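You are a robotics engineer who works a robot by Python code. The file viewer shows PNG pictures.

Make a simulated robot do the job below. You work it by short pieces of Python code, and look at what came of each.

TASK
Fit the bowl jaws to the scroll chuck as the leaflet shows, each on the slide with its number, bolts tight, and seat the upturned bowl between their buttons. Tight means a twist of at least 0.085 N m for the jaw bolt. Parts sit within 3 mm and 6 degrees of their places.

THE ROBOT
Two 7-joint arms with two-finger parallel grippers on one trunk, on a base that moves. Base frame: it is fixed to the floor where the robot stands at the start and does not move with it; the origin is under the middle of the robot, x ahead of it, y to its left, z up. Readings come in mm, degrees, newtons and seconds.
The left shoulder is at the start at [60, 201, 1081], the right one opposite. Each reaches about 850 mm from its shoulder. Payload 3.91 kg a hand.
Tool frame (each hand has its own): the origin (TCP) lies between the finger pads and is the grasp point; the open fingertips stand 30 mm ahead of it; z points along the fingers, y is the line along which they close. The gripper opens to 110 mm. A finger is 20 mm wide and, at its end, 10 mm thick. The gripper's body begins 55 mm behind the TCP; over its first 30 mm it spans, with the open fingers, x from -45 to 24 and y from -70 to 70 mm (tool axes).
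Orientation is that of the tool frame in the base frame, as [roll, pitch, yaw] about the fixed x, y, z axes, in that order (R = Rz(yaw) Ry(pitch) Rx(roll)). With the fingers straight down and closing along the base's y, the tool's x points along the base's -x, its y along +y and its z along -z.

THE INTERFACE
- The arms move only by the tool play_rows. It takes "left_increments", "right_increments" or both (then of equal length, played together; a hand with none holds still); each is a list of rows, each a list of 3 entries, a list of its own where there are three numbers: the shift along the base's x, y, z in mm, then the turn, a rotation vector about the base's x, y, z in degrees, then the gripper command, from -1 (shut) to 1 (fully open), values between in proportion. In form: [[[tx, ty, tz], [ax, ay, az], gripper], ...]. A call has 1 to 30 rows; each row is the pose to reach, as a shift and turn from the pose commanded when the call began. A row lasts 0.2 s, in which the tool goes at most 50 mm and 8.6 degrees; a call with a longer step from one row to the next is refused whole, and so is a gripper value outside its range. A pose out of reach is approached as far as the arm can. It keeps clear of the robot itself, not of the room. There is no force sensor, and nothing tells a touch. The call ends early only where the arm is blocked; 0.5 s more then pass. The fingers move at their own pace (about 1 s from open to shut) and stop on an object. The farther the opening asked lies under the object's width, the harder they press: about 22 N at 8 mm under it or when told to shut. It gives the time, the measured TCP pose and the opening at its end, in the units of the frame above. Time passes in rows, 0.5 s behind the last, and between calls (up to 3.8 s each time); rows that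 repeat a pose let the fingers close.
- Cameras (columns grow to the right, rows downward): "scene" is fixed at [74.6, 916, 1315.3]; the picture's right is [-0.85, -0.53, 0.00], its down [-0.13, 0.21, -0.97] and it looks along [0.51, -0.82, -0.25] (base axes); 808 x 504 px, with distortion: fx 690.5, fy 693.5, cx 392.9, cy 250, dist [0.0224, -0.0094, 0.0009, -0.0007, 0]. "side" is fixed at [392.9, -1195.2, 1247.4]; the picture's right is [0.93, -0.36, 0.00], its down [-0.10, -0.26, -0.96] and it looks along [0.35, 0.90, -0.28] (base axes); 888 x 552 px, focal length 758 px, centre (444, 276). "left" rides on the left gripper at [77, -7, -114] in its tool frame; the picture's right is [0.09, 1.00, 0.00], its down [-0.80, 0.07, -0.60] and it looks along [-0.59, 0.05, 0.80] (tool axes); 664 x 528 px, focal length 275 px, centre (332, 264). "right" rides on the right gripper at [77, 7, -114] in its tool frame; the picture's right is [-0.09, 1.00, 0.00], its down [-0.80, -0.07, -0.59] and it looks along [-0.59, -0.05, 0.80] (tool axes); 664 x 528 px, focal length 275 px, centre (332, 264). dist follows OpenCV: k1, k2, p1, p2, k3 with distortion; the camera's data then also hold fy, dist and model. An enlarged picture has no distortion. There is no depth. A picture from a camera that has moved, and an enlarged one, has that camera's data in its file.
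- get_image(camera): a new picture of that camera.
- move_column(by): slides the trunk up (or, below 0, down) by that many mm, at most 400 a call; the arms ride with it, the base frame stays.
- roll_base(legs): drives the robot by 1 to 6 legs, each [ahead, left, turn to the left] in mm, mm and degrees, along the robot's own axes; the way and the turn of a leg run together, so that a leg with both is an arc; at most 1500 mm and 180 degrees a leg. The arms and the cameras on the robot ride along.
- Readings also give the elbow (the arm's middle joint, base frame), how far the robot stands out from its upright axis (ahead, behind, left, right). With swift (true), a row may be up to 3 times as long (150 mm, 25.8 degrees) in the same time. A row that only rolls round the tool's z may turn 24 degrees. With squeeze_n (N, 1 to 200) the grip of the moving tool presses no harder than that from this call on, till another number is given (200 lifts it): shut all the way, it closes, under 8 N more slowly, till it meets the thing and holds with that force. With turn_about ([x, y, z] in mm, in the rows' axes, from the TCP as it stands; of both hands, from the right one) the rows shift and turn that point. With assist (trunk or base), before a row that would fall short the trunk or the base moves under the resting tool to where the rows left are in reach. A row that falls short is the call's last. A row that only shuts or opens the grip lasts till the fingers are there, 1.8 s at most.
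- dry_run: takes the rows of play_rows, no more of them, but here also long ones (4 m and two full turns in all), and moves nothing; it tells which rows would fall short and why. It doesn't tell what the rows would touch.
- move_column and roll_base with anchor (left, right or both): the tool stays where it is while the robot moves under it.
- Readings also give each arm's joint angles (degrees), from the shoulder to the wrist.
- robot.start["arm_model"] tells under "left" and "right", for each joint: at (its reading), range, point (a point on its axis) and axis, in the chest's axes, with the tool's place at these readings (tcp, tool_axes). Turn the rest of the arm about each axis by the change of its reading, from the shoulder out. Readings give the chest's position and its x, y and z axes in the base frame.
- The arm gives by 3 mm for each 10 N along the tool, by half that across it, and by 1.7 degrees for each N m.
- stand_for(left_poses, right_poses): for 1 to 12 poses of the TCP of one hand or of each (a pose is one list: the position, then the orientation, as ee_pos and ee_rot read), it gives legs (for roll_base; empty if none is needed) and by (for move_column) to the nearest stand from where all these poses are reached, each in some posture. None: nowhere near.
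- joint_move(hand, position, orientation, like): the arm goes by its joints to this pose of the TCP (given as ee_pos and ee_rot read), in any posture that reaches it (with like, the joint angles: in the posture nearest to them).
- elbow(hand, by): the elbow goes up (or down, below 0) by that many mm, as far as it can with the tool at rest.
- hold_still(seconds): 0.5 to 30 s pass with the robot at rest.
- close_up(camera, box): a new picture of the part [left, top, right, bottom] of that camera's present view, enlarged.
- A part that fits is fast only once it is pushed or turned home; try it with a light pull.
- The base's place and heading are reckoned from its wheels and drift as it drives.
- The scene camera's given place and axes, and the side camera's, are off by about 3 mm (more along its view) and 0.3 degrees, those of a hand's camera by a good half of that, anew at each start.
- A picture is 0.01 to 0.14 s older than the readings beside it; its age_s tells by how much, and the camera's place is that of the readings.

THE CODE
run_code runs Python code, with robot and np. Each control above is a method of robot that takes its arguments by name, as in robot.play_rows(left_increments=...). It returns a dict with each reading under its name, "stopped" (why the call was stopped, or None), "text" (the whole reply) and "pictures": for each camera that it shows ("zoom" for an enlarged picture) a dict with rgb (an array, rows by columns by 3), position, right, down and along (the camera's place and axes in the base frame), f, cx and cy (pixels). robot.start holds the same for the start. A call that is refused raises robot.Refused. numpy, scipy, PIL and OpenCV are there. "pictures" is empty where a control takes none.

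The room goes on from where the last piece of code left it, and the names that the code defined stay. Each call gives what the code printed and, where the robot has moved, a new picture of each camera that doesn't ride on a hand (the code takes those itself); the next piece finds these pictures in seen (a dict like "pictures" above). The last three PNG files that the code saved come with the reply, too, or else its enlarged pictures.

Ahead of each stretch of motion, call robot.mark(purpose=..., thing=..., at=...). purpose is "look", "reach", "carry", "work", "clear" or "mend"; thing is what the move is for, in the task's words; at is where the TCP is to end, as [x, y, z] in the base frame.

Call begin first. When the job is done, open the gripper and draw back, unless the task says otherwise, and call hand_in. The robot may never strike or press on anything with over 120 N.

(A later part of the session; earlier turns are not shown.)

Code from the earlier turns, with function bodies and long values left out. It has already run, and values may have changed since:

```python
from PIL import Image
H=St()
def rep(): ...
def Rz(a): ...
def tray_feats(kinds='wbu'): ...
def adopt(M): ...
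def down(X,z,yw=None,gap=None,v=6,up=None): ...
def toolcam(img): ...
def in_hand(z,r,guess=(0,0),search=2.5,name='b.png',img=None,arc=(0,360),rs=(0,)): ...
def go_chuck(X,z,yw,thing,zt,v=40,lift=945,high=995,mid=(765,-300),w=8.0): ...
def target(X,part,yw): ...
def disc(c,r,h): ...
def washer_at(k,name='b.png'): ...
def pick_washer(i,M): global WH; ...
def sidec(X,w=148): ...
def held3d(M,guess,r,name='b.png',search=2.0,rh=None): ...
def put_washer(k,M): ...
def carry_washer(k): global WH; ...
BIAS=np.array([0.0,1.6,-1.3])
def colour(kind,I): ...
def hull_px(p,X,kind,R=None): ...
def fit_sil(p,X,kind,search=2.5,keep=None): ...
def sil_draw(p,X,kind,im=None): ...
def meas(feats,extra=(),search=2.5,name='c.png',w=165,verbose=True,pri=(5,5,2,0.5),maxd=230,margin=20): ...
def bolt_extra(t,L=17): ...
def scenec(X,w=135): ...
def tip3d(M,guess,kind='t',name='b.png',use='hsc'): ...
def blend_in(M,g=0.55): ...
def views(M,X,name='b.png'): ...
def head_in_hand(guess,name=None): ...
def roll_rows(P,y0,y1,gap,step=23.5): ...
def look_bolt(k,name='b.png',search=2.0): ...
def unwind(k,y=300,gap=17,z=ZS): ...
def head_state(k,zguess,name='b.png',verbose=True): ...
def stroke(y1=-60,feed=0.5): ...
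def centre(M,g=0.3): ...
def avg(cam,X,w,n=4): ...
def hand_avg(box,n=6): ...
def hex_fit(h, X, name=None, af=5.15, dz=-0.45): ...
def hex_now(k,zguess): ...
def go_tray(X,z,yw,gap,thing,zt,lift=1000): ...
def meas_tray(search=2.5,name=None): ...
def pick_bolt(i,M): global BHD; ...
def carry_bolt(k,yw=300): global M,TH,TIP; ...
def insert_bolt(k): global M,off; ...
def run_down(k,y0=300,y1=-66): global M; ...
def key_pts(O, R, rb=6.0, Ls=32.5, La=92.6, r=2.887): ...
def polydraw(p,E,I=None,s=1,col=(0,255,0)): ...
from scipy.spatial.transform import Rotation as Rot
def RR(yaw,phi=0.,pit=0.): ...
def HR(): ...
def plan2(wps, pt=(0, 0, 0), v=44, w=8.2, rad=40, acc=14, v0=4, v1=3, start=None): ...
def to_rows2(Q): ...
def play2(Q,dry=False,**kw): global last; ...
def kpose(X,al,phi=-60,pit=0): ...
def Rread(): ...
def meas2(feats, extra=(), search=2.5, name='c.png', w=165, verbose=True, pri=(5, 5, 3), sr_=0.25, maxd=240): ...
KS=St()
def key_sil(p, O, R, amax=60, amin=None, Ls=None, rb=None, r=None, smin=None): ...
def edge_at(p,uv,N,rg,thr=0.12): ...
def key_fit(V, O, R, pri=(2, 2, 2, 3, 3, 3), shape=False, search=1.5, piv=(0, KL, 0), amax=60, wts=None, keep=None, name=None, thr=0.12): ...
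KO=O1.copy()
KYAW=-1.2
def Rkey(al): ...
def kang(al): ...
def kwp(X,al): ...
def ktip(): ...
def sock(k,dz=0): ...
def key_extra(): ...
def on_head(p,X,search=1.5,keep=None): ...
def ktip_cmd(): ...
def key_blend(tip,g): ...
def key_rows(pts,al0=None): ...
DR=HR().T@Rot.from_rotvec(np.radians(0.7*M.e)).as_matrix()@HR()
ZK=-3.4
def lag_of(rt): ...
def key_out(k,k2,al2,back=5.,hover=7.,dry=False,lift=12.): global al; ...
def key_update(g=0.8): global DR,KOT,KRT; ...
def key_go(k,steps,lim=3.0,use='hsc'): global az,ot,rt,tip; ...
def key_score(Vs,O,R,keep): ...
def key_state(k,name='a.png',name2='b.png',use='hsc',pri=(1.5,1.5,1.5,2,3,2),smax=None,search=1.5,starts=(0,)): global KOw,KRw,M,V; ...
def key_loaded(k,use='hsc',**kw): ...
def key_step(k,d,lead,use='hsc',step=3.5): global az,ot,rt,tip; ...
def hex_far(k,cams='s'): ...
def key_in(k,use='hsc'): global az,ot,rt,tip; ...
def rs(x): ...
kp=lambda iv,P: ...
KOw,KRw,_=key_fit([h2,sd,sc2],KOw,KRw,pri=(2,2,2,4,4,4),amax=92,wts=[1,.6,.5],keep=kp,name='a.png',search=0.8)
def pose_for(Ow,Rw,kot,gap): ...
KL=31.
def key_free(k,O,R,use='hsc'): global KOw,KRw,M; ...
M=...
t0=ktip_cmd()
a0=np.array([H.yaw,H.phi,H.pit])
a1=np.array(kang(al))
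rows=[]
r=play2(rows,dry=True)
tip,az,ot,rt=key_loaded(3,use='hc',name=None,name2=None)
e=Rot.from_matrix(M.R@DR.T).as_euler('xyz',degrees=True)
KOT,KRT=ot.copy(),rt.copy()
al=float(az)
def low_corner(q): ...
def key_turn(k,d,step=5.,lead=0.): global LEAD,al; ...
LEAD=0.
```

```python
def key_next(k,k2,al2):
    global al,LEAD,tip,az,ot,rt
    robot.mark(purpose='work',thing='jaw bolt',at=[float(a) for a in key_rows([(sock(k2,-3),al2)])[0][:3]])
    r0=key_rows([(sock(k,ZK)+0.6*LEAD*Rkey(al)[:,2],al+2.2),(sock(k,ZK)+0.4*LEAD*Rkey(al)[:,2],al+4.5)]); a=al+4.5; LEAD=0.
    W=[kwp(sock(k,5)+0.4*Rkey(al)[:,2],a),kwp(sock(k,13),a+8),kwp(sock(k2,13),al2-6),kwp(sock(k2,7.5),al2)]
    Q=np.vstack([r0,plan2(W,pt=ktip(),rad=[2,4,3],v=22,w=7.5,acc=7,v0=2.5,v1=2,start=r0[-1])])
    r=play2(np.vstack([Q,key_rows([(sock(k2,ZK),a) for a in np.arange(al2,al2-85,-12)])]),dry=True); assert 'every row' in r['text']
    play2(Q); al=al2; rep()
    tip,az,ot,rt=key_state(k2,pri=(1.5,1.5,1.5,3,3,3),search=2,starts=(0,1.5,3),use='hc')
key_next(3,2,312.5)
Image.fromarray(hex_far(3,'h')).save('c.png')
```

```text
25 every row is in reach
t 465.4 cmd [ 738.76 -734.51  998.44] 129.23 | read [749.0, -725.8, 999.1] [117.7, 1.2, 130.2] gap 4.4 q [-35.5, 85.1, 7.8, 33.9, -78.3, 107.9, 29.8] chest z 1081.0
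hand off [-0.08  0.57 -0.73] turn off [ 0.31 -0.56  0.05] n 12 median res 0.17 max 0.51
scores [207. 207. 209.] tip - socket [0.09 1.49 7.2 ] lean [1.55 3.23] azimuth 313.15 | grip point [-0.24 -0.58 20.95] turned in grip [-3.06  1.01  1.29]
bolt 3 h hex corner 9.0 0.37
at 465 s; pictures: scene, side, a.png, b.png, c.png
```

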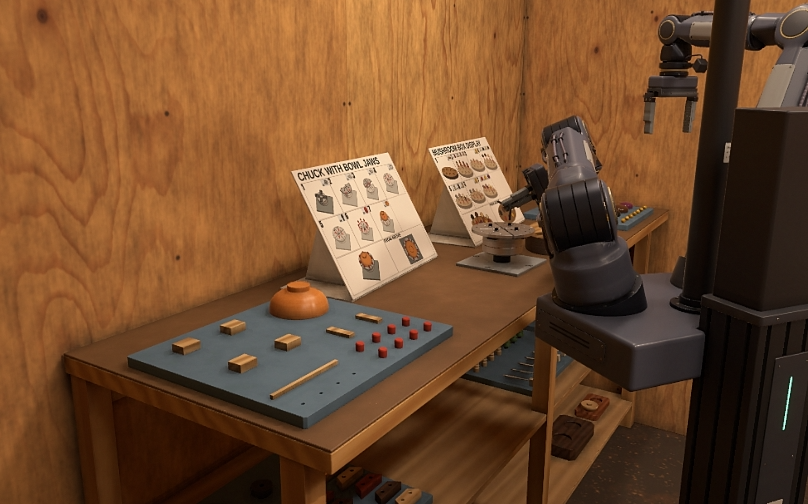

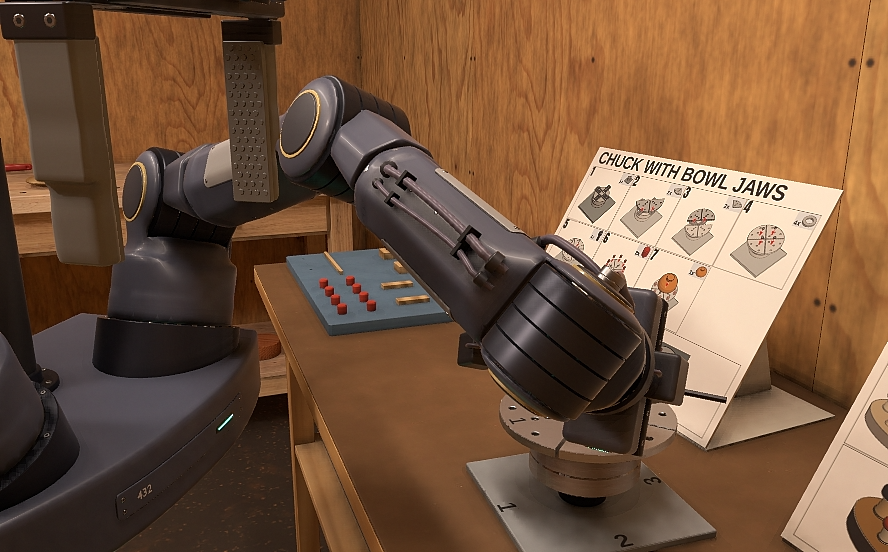

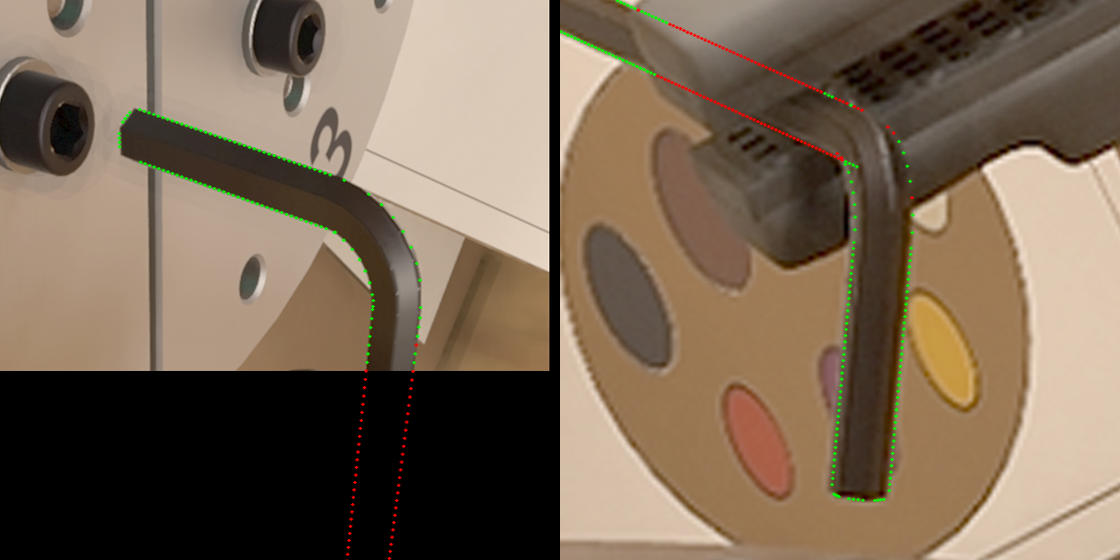

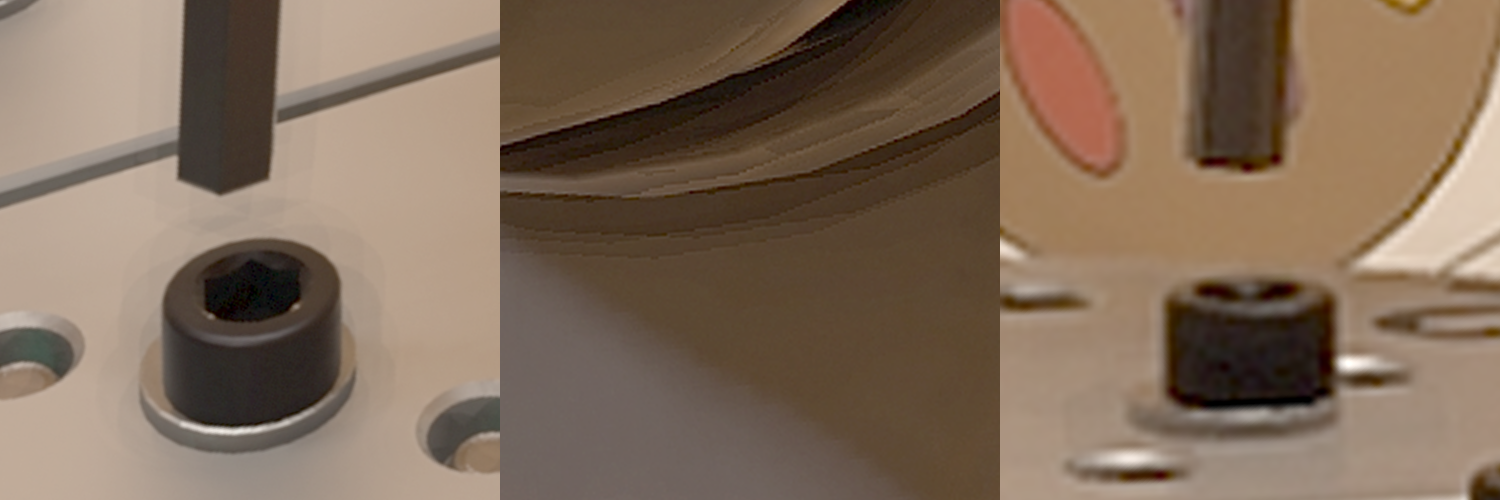

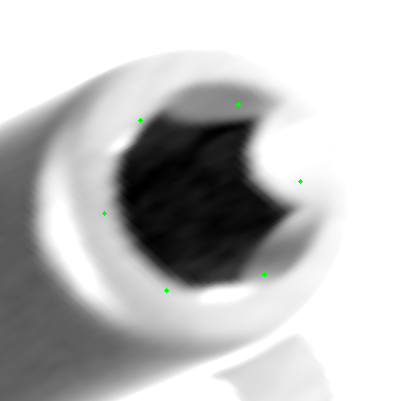

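```python
def key_in(k,use='hsc'):
    global tip,az,ot,rt
    key_update(); z0=(tip-sock(k))[2]
    play2(key_rows([(sock(k,z),al) for z in(z0*.72,z0*.42,1.4,0.1,-1.0)]))
    tip,az,ot,rt=key_state(k,smax=KS.Ls-6,pri=(0.4,0.6,0.6,1,1,1),use=use); e=tip-sock(k)
    assert np.linalg.norm(e[:2])<1.2 and abs(lag_of(rt)[1])<1.2 and np.linalg.norm(M.e)<1.2, 'tip is off the socket'
    key_blend(tip,0.6)
    play2(key_rows([(sock(k,z),al) for z in(-1.3,-2.5,ZK-0.2)])); rep()
    tip,az,ot,rt=key_state(k,smax=KS.Ls-8,pri=(0.4,0.6,0.6,1,1,1),use=use); e=tip-sock(k)
    assert e[2]<-2.2 and abs(lag_of(rt)[1])<1.2, 'key is not home'
    key_blend(tip,0.4)
al=313.; key_in(2,'hc')
```

```text
hand off [0.23 0.13 0.8 ] turn off [ 0.34 -0.69  0.03] n 12 median res 0.17 max 0.48
scores [0] tip - socket [ 0.3   0.17 -0.27] lean [0.09 0.03] azimuth 313.36 | grip point [-0.21 -0.6  21.16] turned in grip [-2.95  1.3   1.21]
t 467.4 cmd [ 739.7  -733.    988.68] 129.35 | read [749.3, -723.4, 990.7] [120.5, 3.0, 130.1] gap 4.4 q [-34.6, 83.4, 8.9, 36.9, -77.0, 105.6, 33.1] chest z 1081.1
hand off [0.28 0.33 2.01] turn off [ 0.43 -0.79  0.02] n 12 median res 0.18 max 0.46
scores [0] tip - socket [-0.28  0.01 -1.38] lean [-0.68 -0.55] azimuth 313.5 | grip point [-0.12 -0.5  20.99] turned in grip [-1.84  1.49  1.16]
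Traceback (most recent call last):
  File "code139", line 12, in <module>
    al=313.; key_in(2,'hc')
             ~~~~~~^^^^^^^^
  File "code139", line 10, in key_in
    assert e[2]<-2.2 and abs(lag_of(rt)[1])<1.2, 'key is not home'
           ^^^^^^^^^^^^^^^^^^^^^^^^^^^^^^^^^^^^
AssertionError: key is not home
at 467 s; pictures: scene, side, a.png, b.png
```

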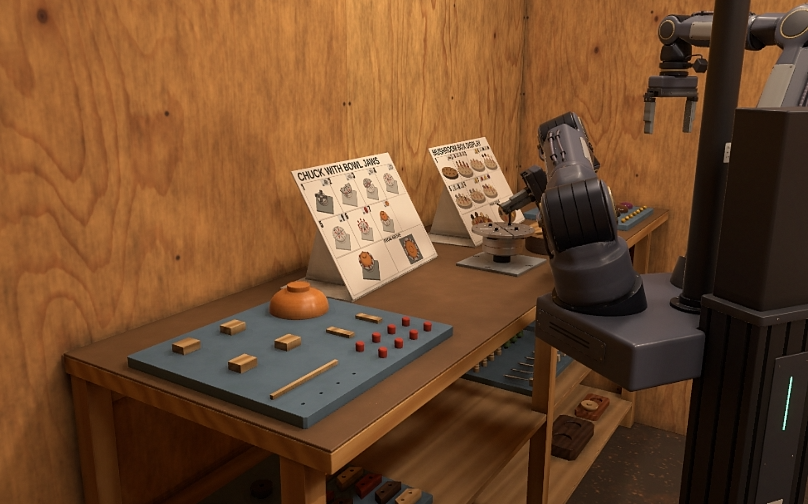

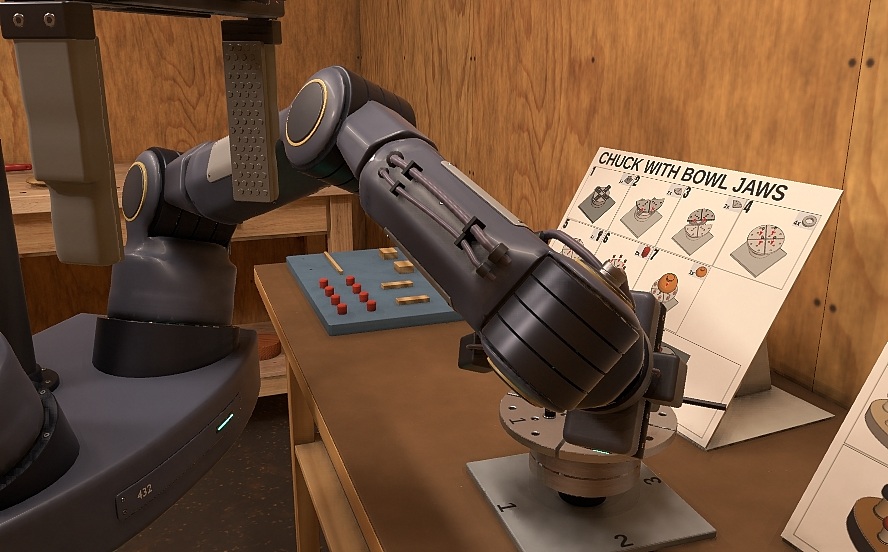

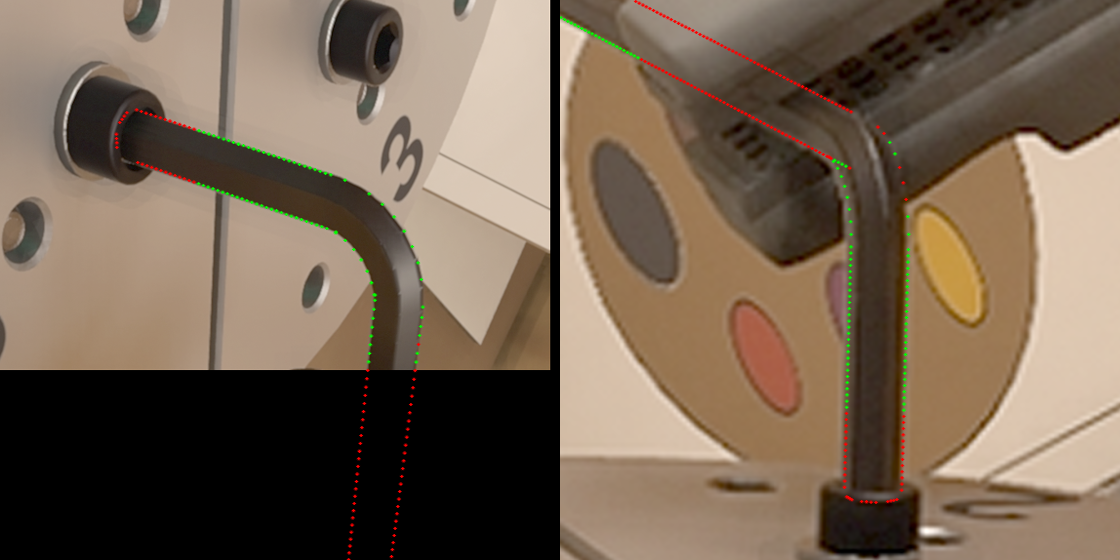

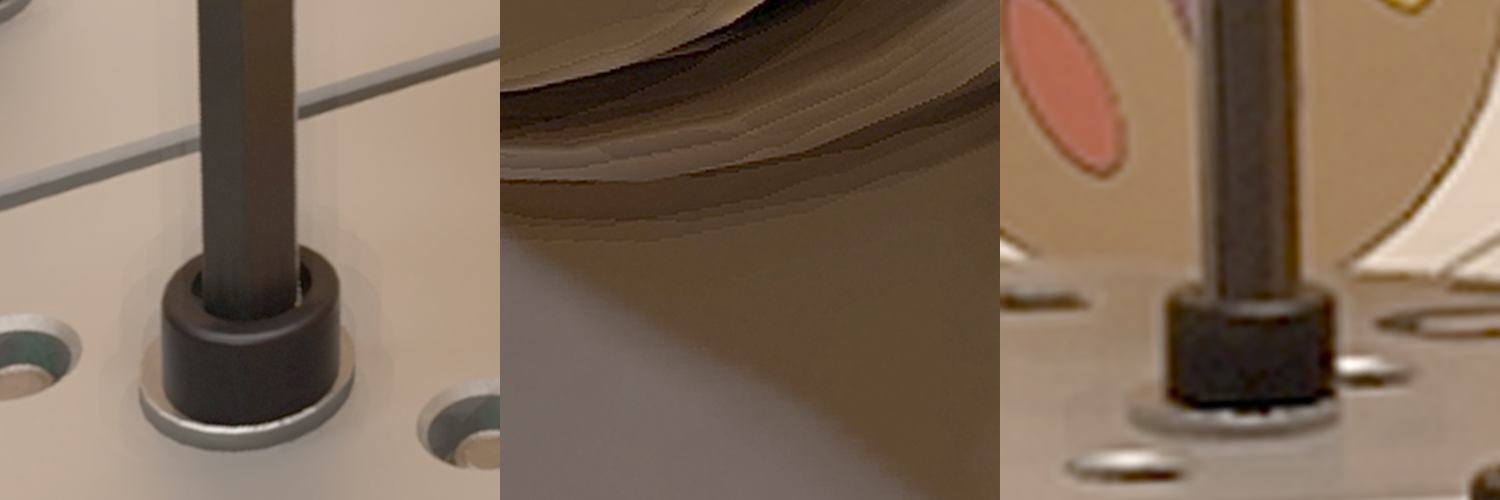

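```python
H.p=H.p+0.4*(tip-ktip_cmd())*[1,1,0]
play2(key_rows([(sock(2,-3.0),315.),(sock(2,-3.2),317.),(sock(2,-3.5),318.)])); al=318.; rep()
tip,az,ot,rt=key_state(2,smax=KS.Ls-8,pri=(0.4,0.6,0.6,1.5,1.5,1.5),use='hc')
```

```text
t 468.3 cmd [ 742.57 -732.27  988.78] 134.35 | read [752.5, -723.1, 989.6] [120.9, 3.0, 135.1] gap 4.4 q [-34.4, 87.0, 8.3, 29.0, -75.9, 109.2, 31.7] chest z 1080.9
hand off [-0.31  0.6   0.36] turn off [ 0.1  -0.51 -0.27] n 10 median res 0.16 max 0.53
scores [0] tip - socket [-0.36  0.07 -3.48] lean [-0.94 -1.11] azimuth 318.26 | grip point [-0.36 -0.55 21.63] turned in grip [-1.73  1.52  1.1 ]
at 468 s; pictures: scene, side, a.png, b.png
```

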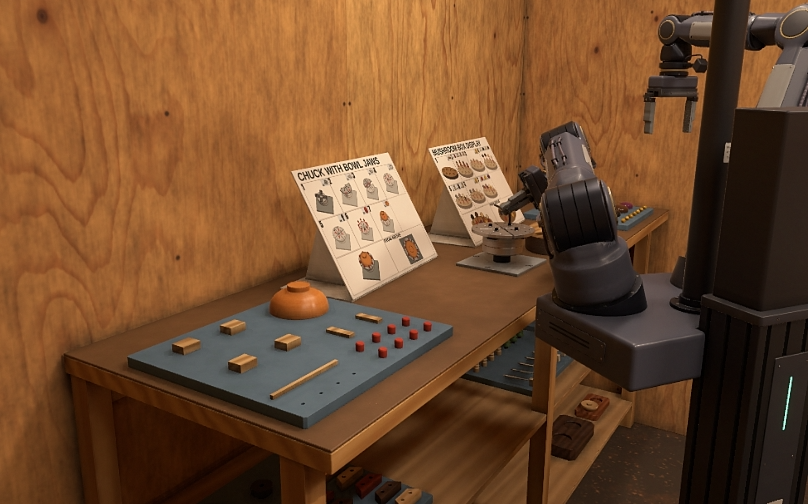

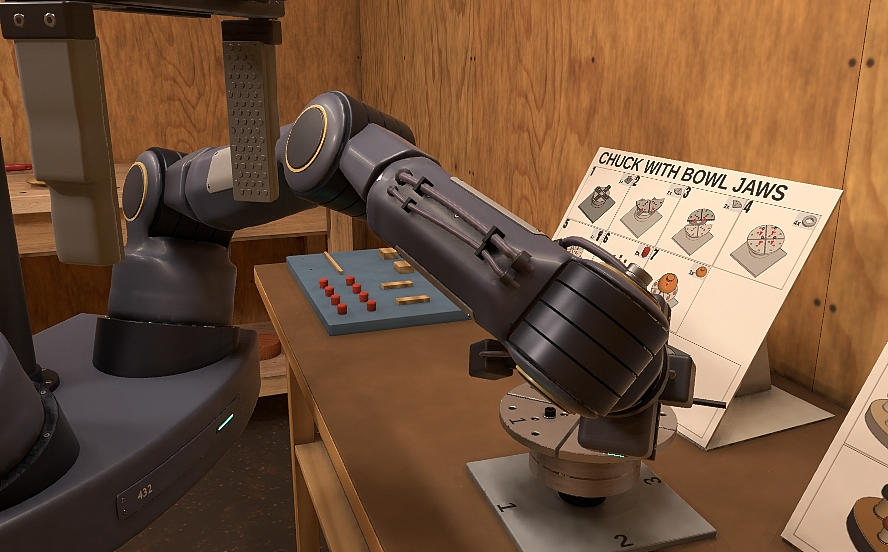

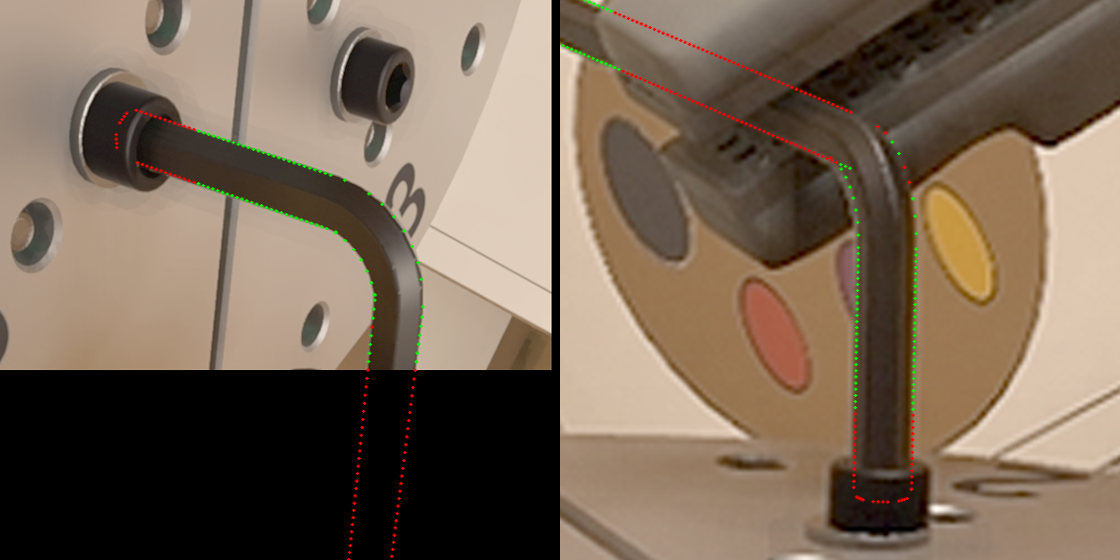

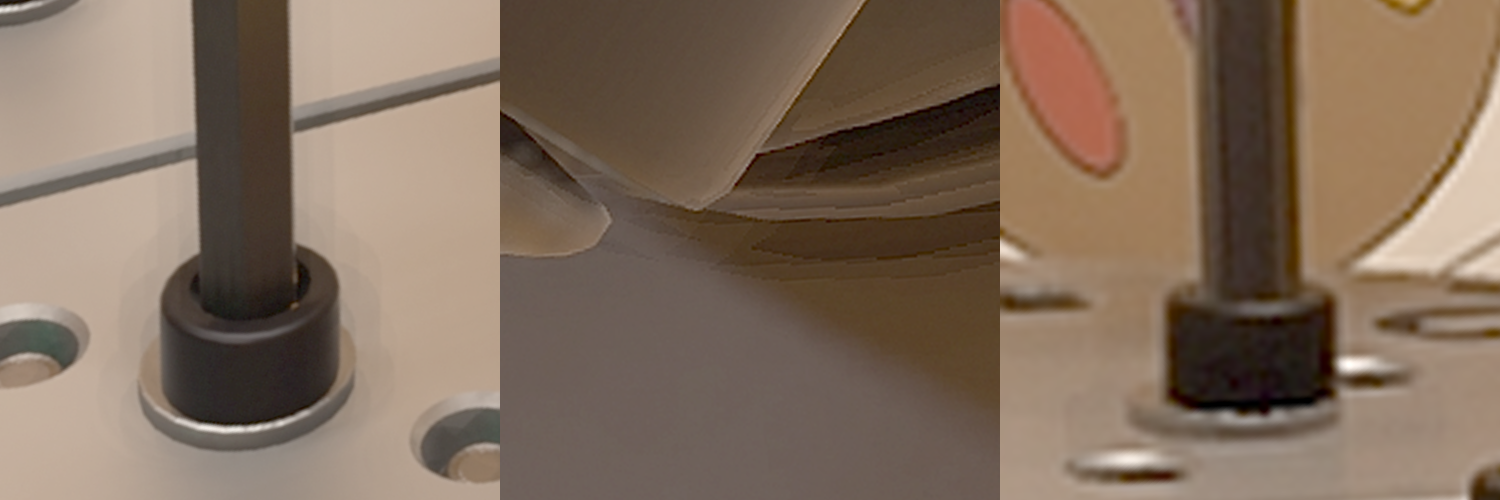

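```python
KOT,KRT=ot.copy(),rt.copy(); key_blend(tip,0.6)
def key_turn(k,d,step=5.,lead=0.):
    global al,LEAD
    n=int(np.ceil(abs(d)/step)); u=np.linspace(0,1,n+1)[1:]; u=0.6*u+0.4*(0.5-0.5*np.cos(np.pi*u)); A=al-d*u; Ld=np.interp(al-A,[0,d*.9],[LEAD,lead])
    rows=key_rows([(sock(k,ZK)+l*Rkey(a)[:,2],a) for a,l in zip(A,Ld)])
    r=robot.dry_run(left_increments=to_rows2(rows)); assert 'every row' in r['text'],r['text']
    play2(rows); al=A[-1]; LEAD=lead
key_step(2,84,1.3,step=5.3)
```

```text
t 472.0 cmd [ 699.94 -711.32  988.75] 49.8 | read [710.9, -703.1, 989.2] [119.5, 3.4, 50.8] gap 4.4 q [-22.5, 47.9, 11.2, 110.4, -132.1, 48.6, 45.2] chest z 1081.1
hand off [ 0.96 -0.49 -0.49] turn off [-0.67 -0.1   0.02] n 9 median res 0.16 max 0.77
scores [135. 147. 147. 128.] tip - socket [ 0.11  0.04 -3.83] lean [ 0.87 -0.04] azimuth 235.88 | grip point [-0.55 -0.27 22.53] turned in grip [-2.52  3.52  1.04]
>>> al 234.0 lag 1.88 in grip [-0.82  1.99 -0.08] hand held back (n) 1.06 lean (n) -0.73
at 472 s; pictures: scene, side, a.png, b.png
```

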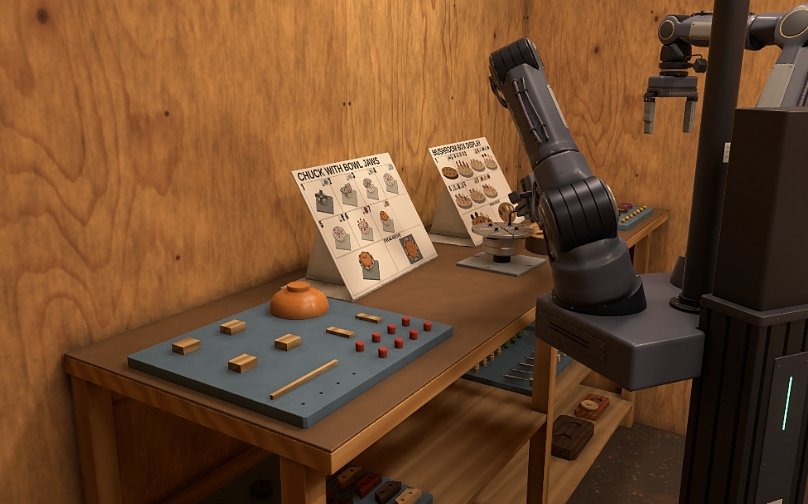

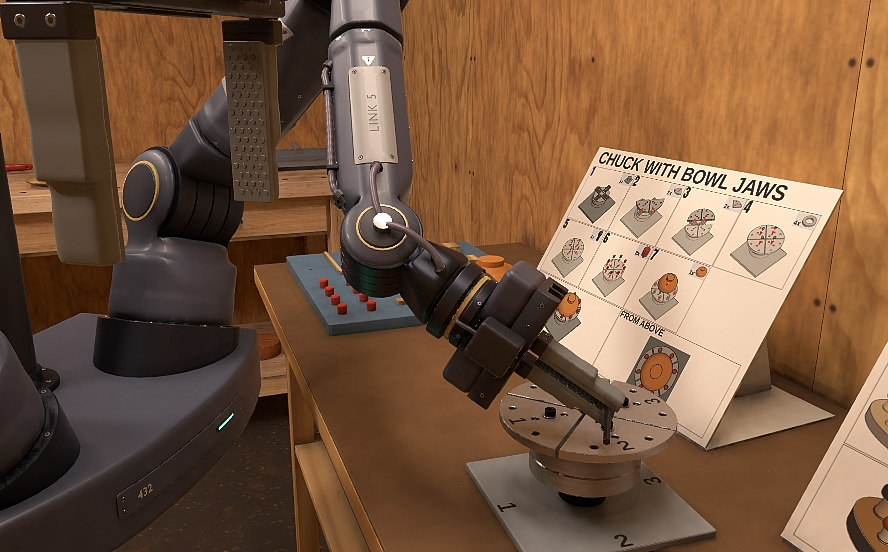

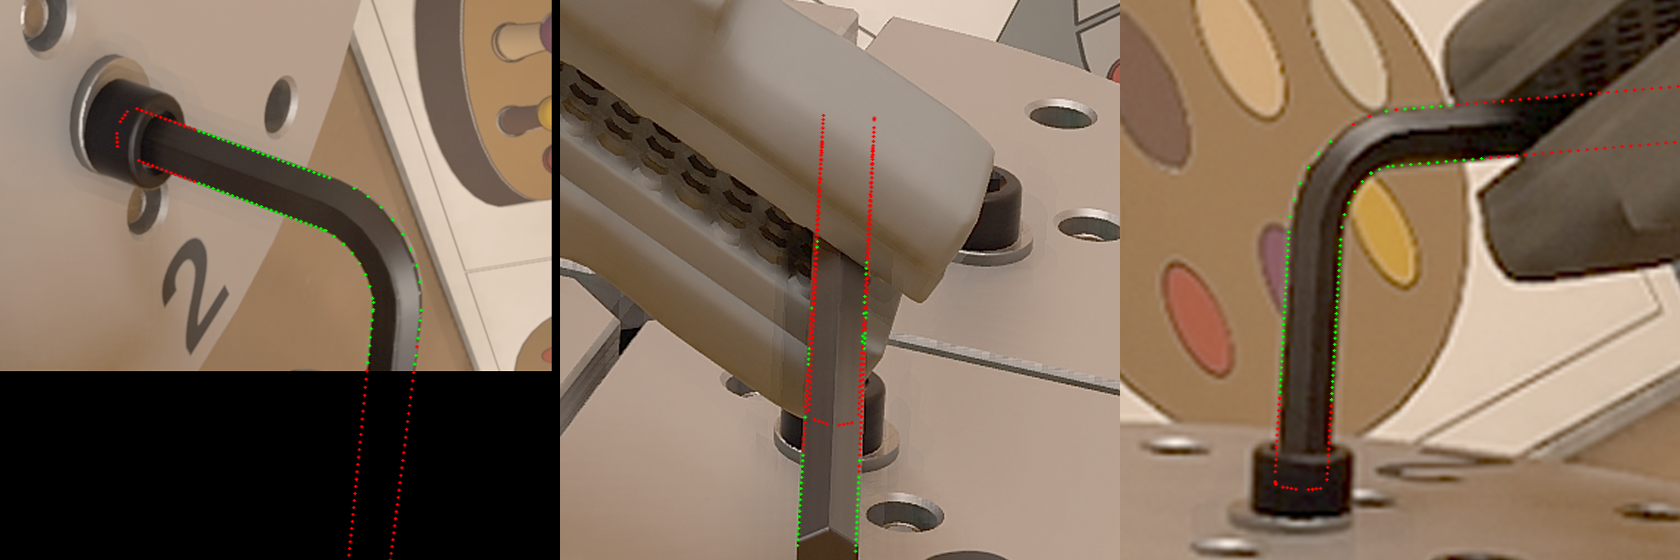

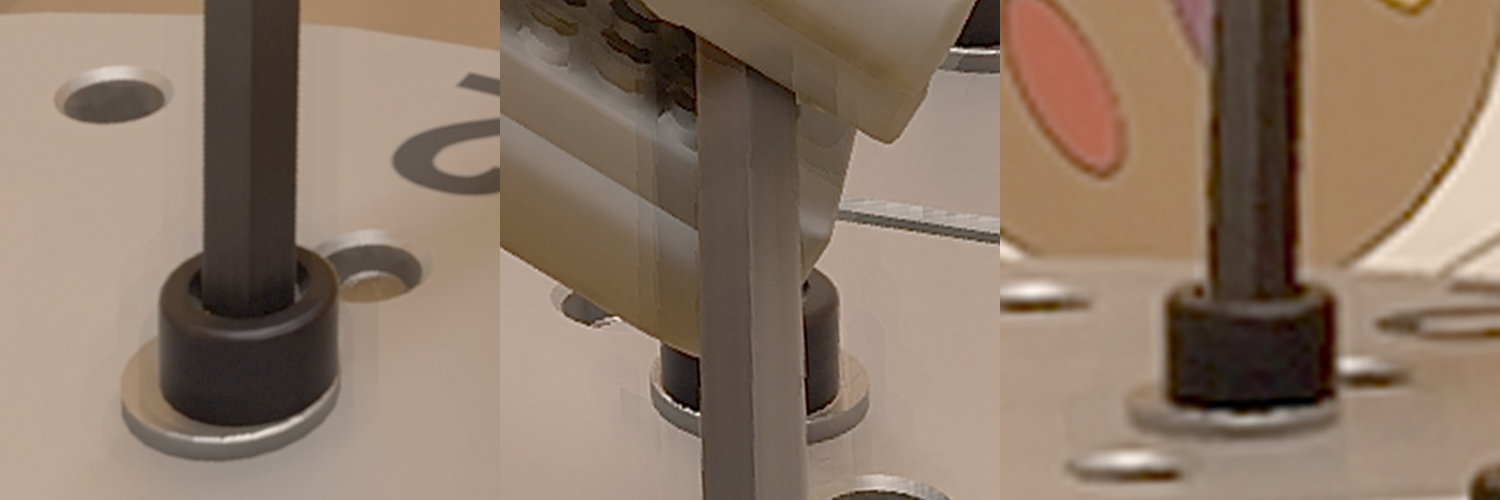

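```python
key_next(2,4,313.)
Image.fromarray(hex_far(4,'h')).save('c.png')
```

```text
24 every row is in reach
t 475.4 cmd [ 743.86 -661.47  999.65] 128.8 | read [752.6, -653.1, 999.9] [119.6, 3.0, 129.6] gap 4.5 q [-31.6, 69.0, 7.2, 64.7, -74.5, 100.1, 44.9] chest z 1080.6
hand off [ 0.24 -0.64 -0.22] turn off [ 0.02 -0.31 -0.11] n 13 median res 0.14 max 0.65
scores [212. 214. 227.] tip - socket [0.93 0.66 7.74] lean [2.04 2.36] azimuth 315.35 | grip point [ 0.03  0.25 22.21] turned in grip [-5.17  3.81  0.53]
bolt 4 h hex corner 15.0 0.49
at 475 s; pictures: scene, side, a.png, b.png, c.png
```

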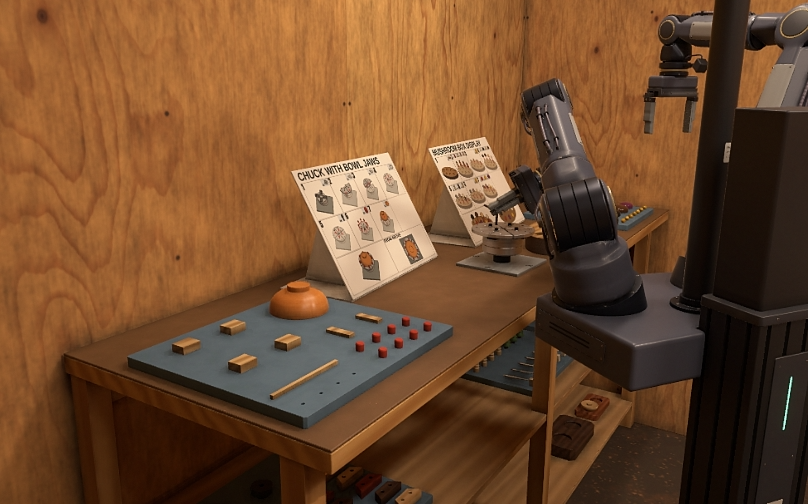

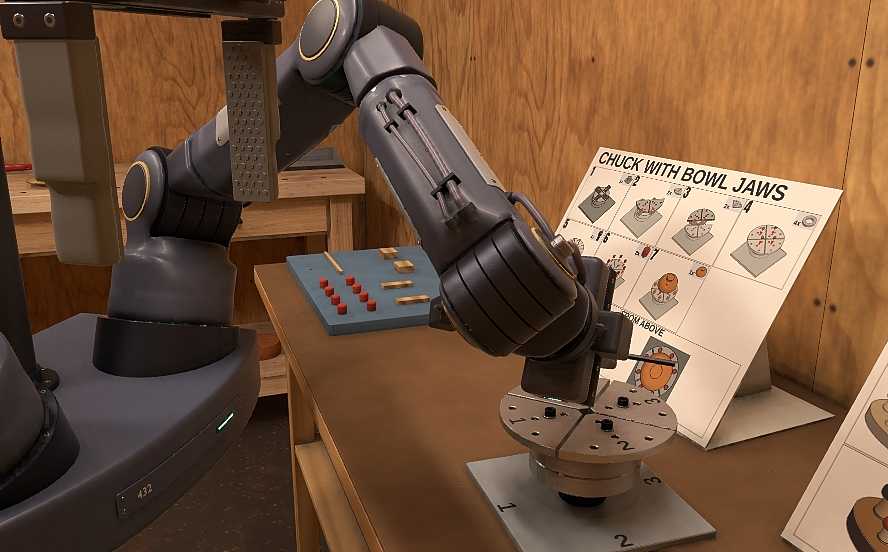

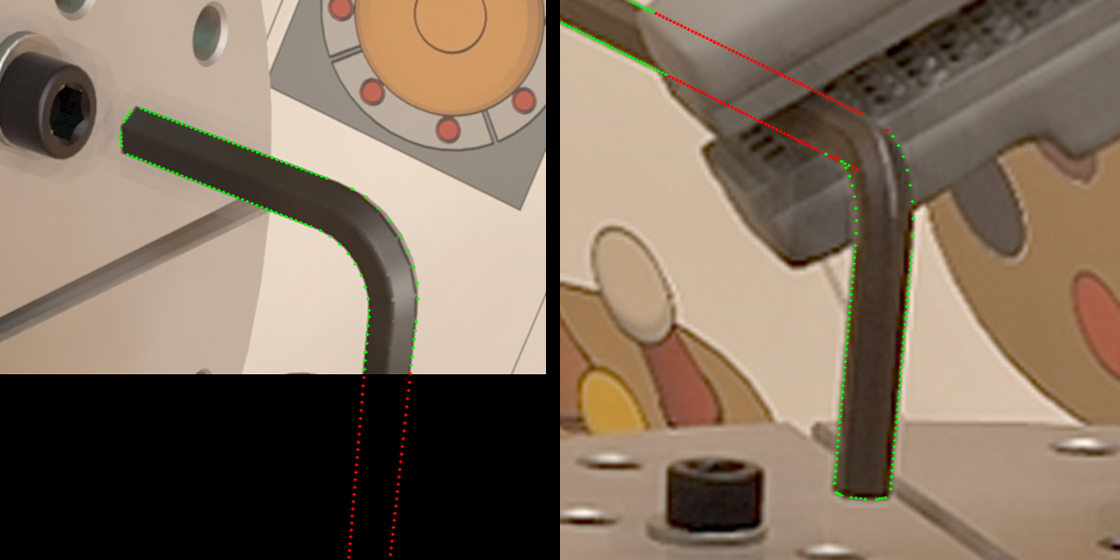

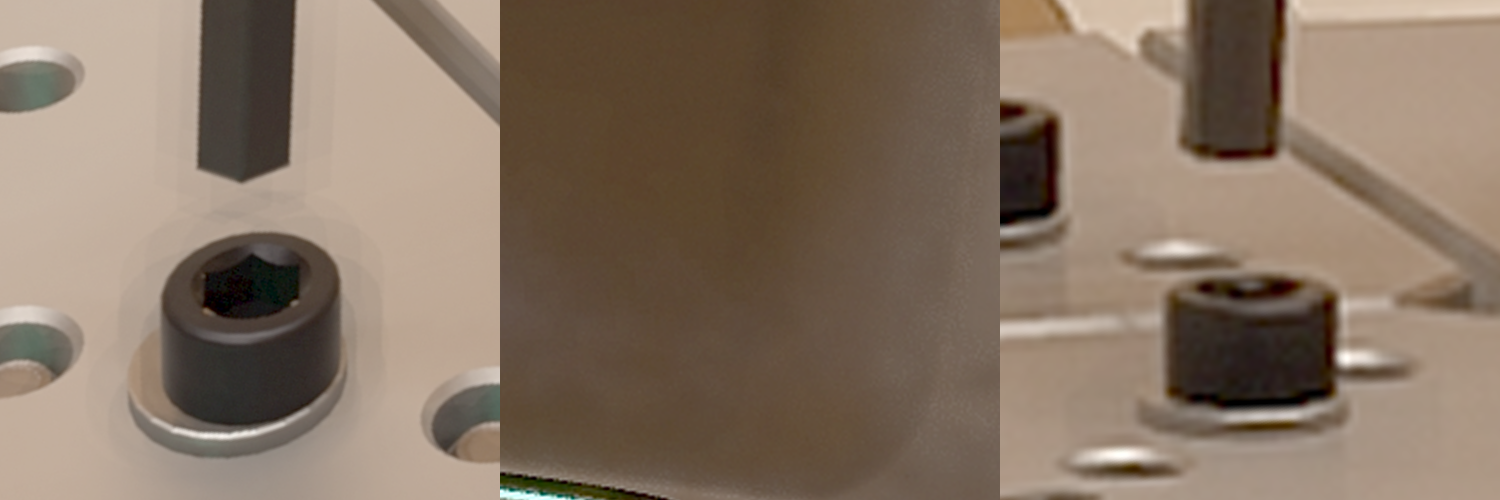

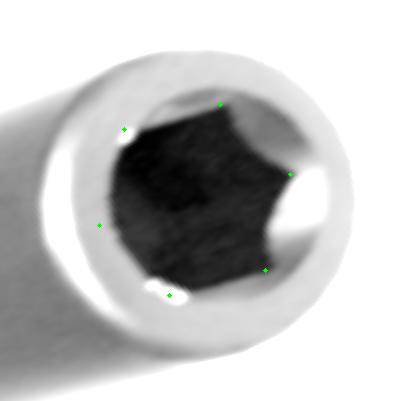

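```python
al=316.5; key_in(4,'hc')
KOT,KRT=ot.copy(),rt.copy()
print('lowest body corner',low_corner(np.array(key_rows([(sock(4,ZK),al)])[0])))
key_step(4,88,1.3,step=5.3)
```

```text
hand off [0.66 0.3  0.31] turn off [ 0.11 -0.52  0.31] n 11 median res 0.09 max 0.64
scores [0] tip - socket [ 0.51  0.16 -0.92] lean [ 0.13 -0.22] azimuth 316.84 | grip point [ 0.1   0.14 22.26] turned in grip [-5.04  3.72  0.44]
t 477.8 cmd [ 745.41 -660.8   989.27] 130.1 | read [755.1, -651.4, 990.8] [122.5, 3.6, 131.4] gap 4.5 q [-30.4, 69.0, 7.8, 64.3, -72.8, 98.8, 46.4] chest z 1080.6
hand off [ 0.22 -0.04  0.37] turn off [ 0.16 -0.49  0.33] n 10 median res 0.11 max 0.63
scores [0] tip - socket [-0.02 -0.08 -3.42] lean [-0.09 -0.18] azimuth 317.06 | grip point [ 0.13  0.19 22.47] turned in grip [-4.9   3.96  0.44]
lowest body corner 958.5121747821469
t 481.6 cmd [ 704.03 -635.64  989.57] 41.92 | read [713.8, -628.2, 991.8] [122.1, 3.8, 42.9] gap 4.5 q [-11.7, 36.6, 11.6, 124.3, -148.6, 39.9, 50.9] chest z 1080.1
hand off [ 0.62 -0.92 -0.26] turn off [-0.64 -0.51  0.25] n 9 median res 0.2 max 0.4
scores [193. 152. 148. 139.] tip - socket [ 0.12  0.01 -3.4 ] lean [ 1.76 -0.9 ] azimuth 229.33 | grip point [ 0.07 -0.19 22.17] turned in grip [-6.37  4.63  0.72]
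>>> al 228.5 lag 0.83 in grip [-1.46  0.68  0.31] hand held back (n) 1.07 lean (n) -1.92
at 482 s; pictures: scene, side, a.png, b.png
```

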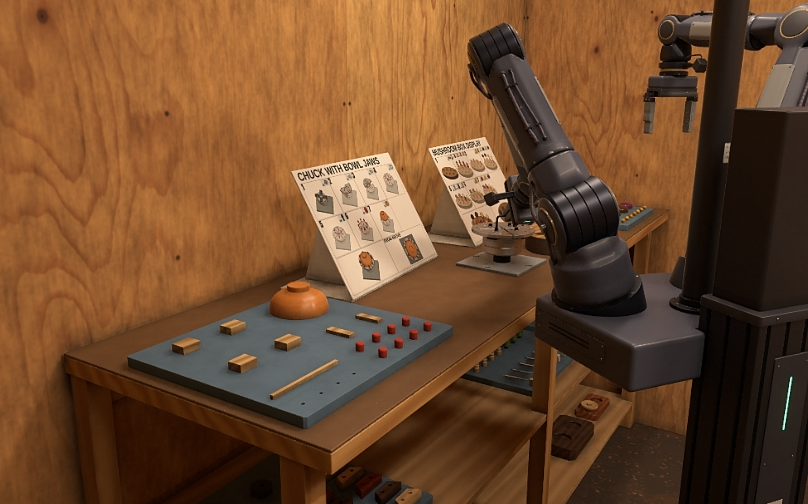

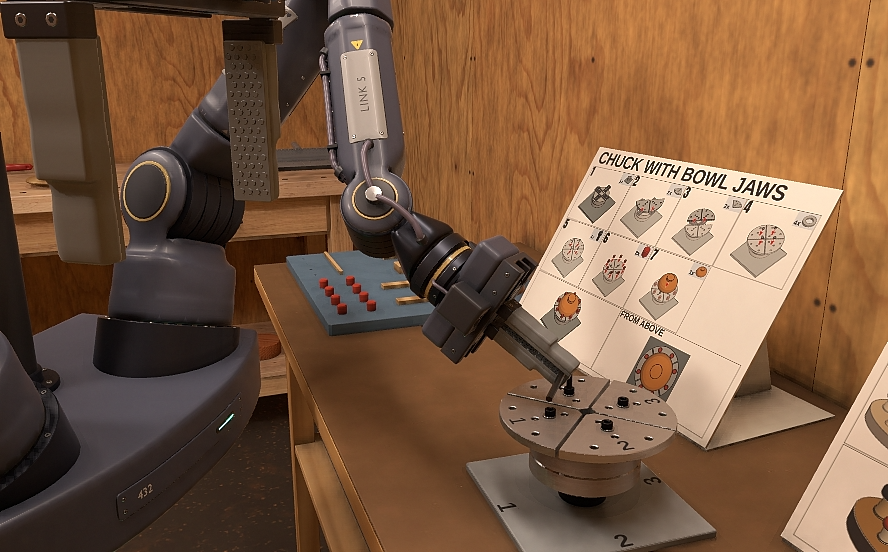

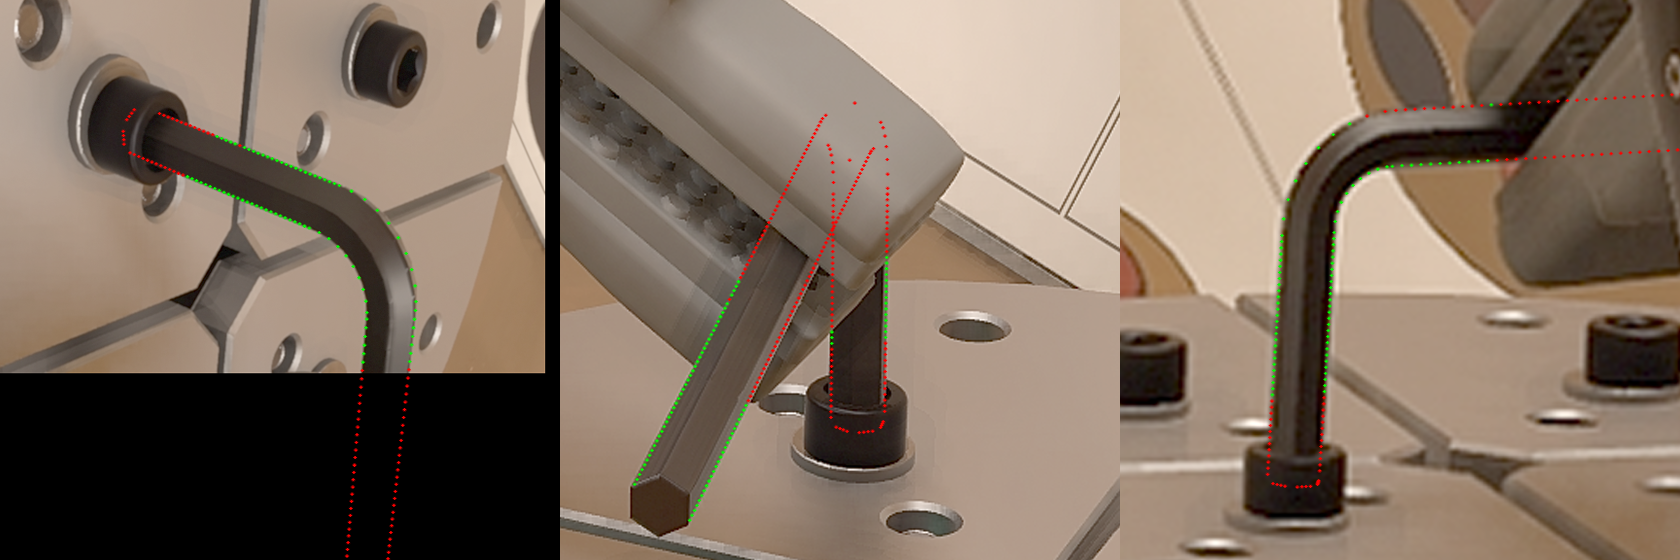

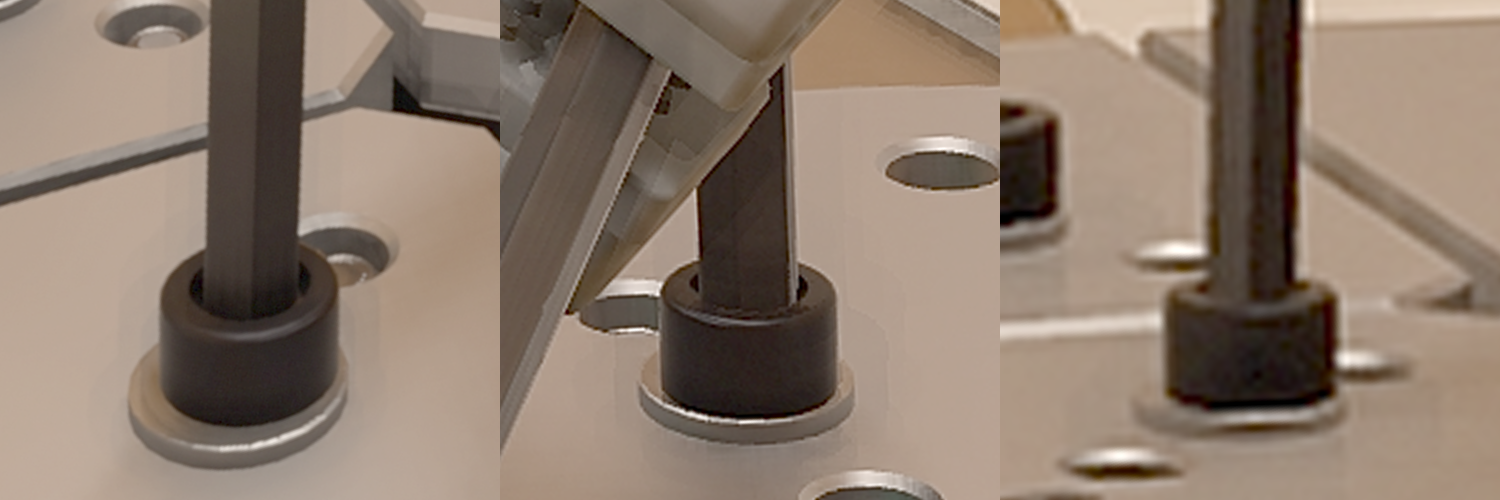

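```python
KOT_,KRT_=KOT.copy(),KRT.copy()
r0=key_rows([(sock(4,ZK)+0.6*LEAD*Rkey(al)[:,2],al+2.2),(sock(4,ZK)+0.4*LEAD*Rkey(al)[:,2],al+4.5)]); a=al+4.5; LEAD=0.
# resting pose on the blocks; the hand is levelled by a third of the key's skew
Rk_home=Rz(KYAW); Rh=Rk_home@rt.T; e=Rot.from_matrix(Rh).as_euler('xyz',degrees=True); print('hand for a level key',e)
yb,pb,ib=e[2]%360,e[0]%360-180,e[1]*0.65; Rb=RR(yb,pb,ib)
gp=ot+rt@[0,KL,0]
dip=max((Rb@(gp-np.array([x,13.3,30])))[2] for x in(-10,10)); print('finger below key axis',dip,'grip point',gp)
GB=KO+Rz(KYAW)@[-2.0,KL,0]+[0,0,dip-9.3+1.0]; print('release grip point',GB,'ends',[(GB+Rb@rt@np.array(v)).round(1) for v in([0,-KL,0],[0,92-KL,0],[33,-KL,0])])
TB=GB+Rb@(ktip()-gp)+BIAS*[1,1,0.5]       # same point as the key's tip, in the chuck-side estimate
W=[kwp(sock(4,5)+0.4*Rkey(al)[:,2],a),kwp(sock(4,40)+[0,4,0],a+14),[765,-330,1005,165,0,-12,0],[TB[0]-3,TB[1]-12,TB[2]+55,yb-14,0,pb-5,ib],[TB[0],TB[1],TB[2]+16,yb,0,pb,ib],[TB[0],TB[1],TB[2]+4,yb,0,pb,ib]]
Q=np.vstack([r0,plan2(W,pt=ktip(),rad=[2,18,150,25,6],v=40,w=8.3,acc=9,v0=2.5,v1=2.5,start=r0[-1])])
r=play2(Q,dry=True); assert 'every row' in r['text']
for q in Q[::3]:
    R=RR(q[3],q[5],q[6]); pts=np.array([q[:3]+R@v for v in([24,-70,-55],[-45,-70,-55],[24,70,-55],[-45,70,-55],ktip(),KOT+KRT@[0,93,0],[100,0,-130],[0,0,-205])])
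    print(q.round(0),'low',pts[:,2].min().round(0),'xmax',pts[:,0].max().round(0))
```

```text
hand for a level key [-145.61    7.05  -86.91]
finger below key axis 14.82702711408707 grip point [ 0.07 -0.19 22.17]
release grip point [745.69 -69.52 883.88] ends [array([ 745. , -100.5,  885.2]), array([747. ,  -8.6, 881.3]), array([ 778. , -101.2,  885.3])]
37 every row is in reach
[ 705. -637.  990.   44.    0.  -57.    4.] low 945.0 xmax 737.0
[ 706. -640. 1006.   50.    0.  -57.    4.] low 961.0 xmax 738.0
[ 718. -622. 1035.   70.    0.  -53.    3.] low 989.0 xmax 740.0
[ 743. -564. 1040.   93.    0.  -43.    2.] low 993.0 xmax 767.0
[ 769. -496. 1043.  116.    0.  -33.    2.] low 997.0 xmax 813.0
[ 789. -419. 1043.  139.    0.  -23.    1.] low 998.0 xmax 850.0
[ 799. -338. 1038.  161.    0.  -13.    1.] low 995.0 xmax 860.0
[ 796. -259. 1026.  184.    0.   -3.    1.] low 988.0 xmax 858.0
[ 783. -189. 1010.  207.    0.    7.    2.] low 975.0 xmax 850.0
[ 764. -131.  988.  230.    0.   17.    3.] low 960.0 xmax 829.0
[744. -84. 966. 253.   0.  27.   4.] low 942.0 xmax 792.0
[735. -70. 931. 269.   0.  33.   5.] low 910.0 xmax 777.0
[733. -70. 905. 273.   0.  34.   5.] low 885.0 xmax 778.0
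at 482 s; pictures: scene, side
```

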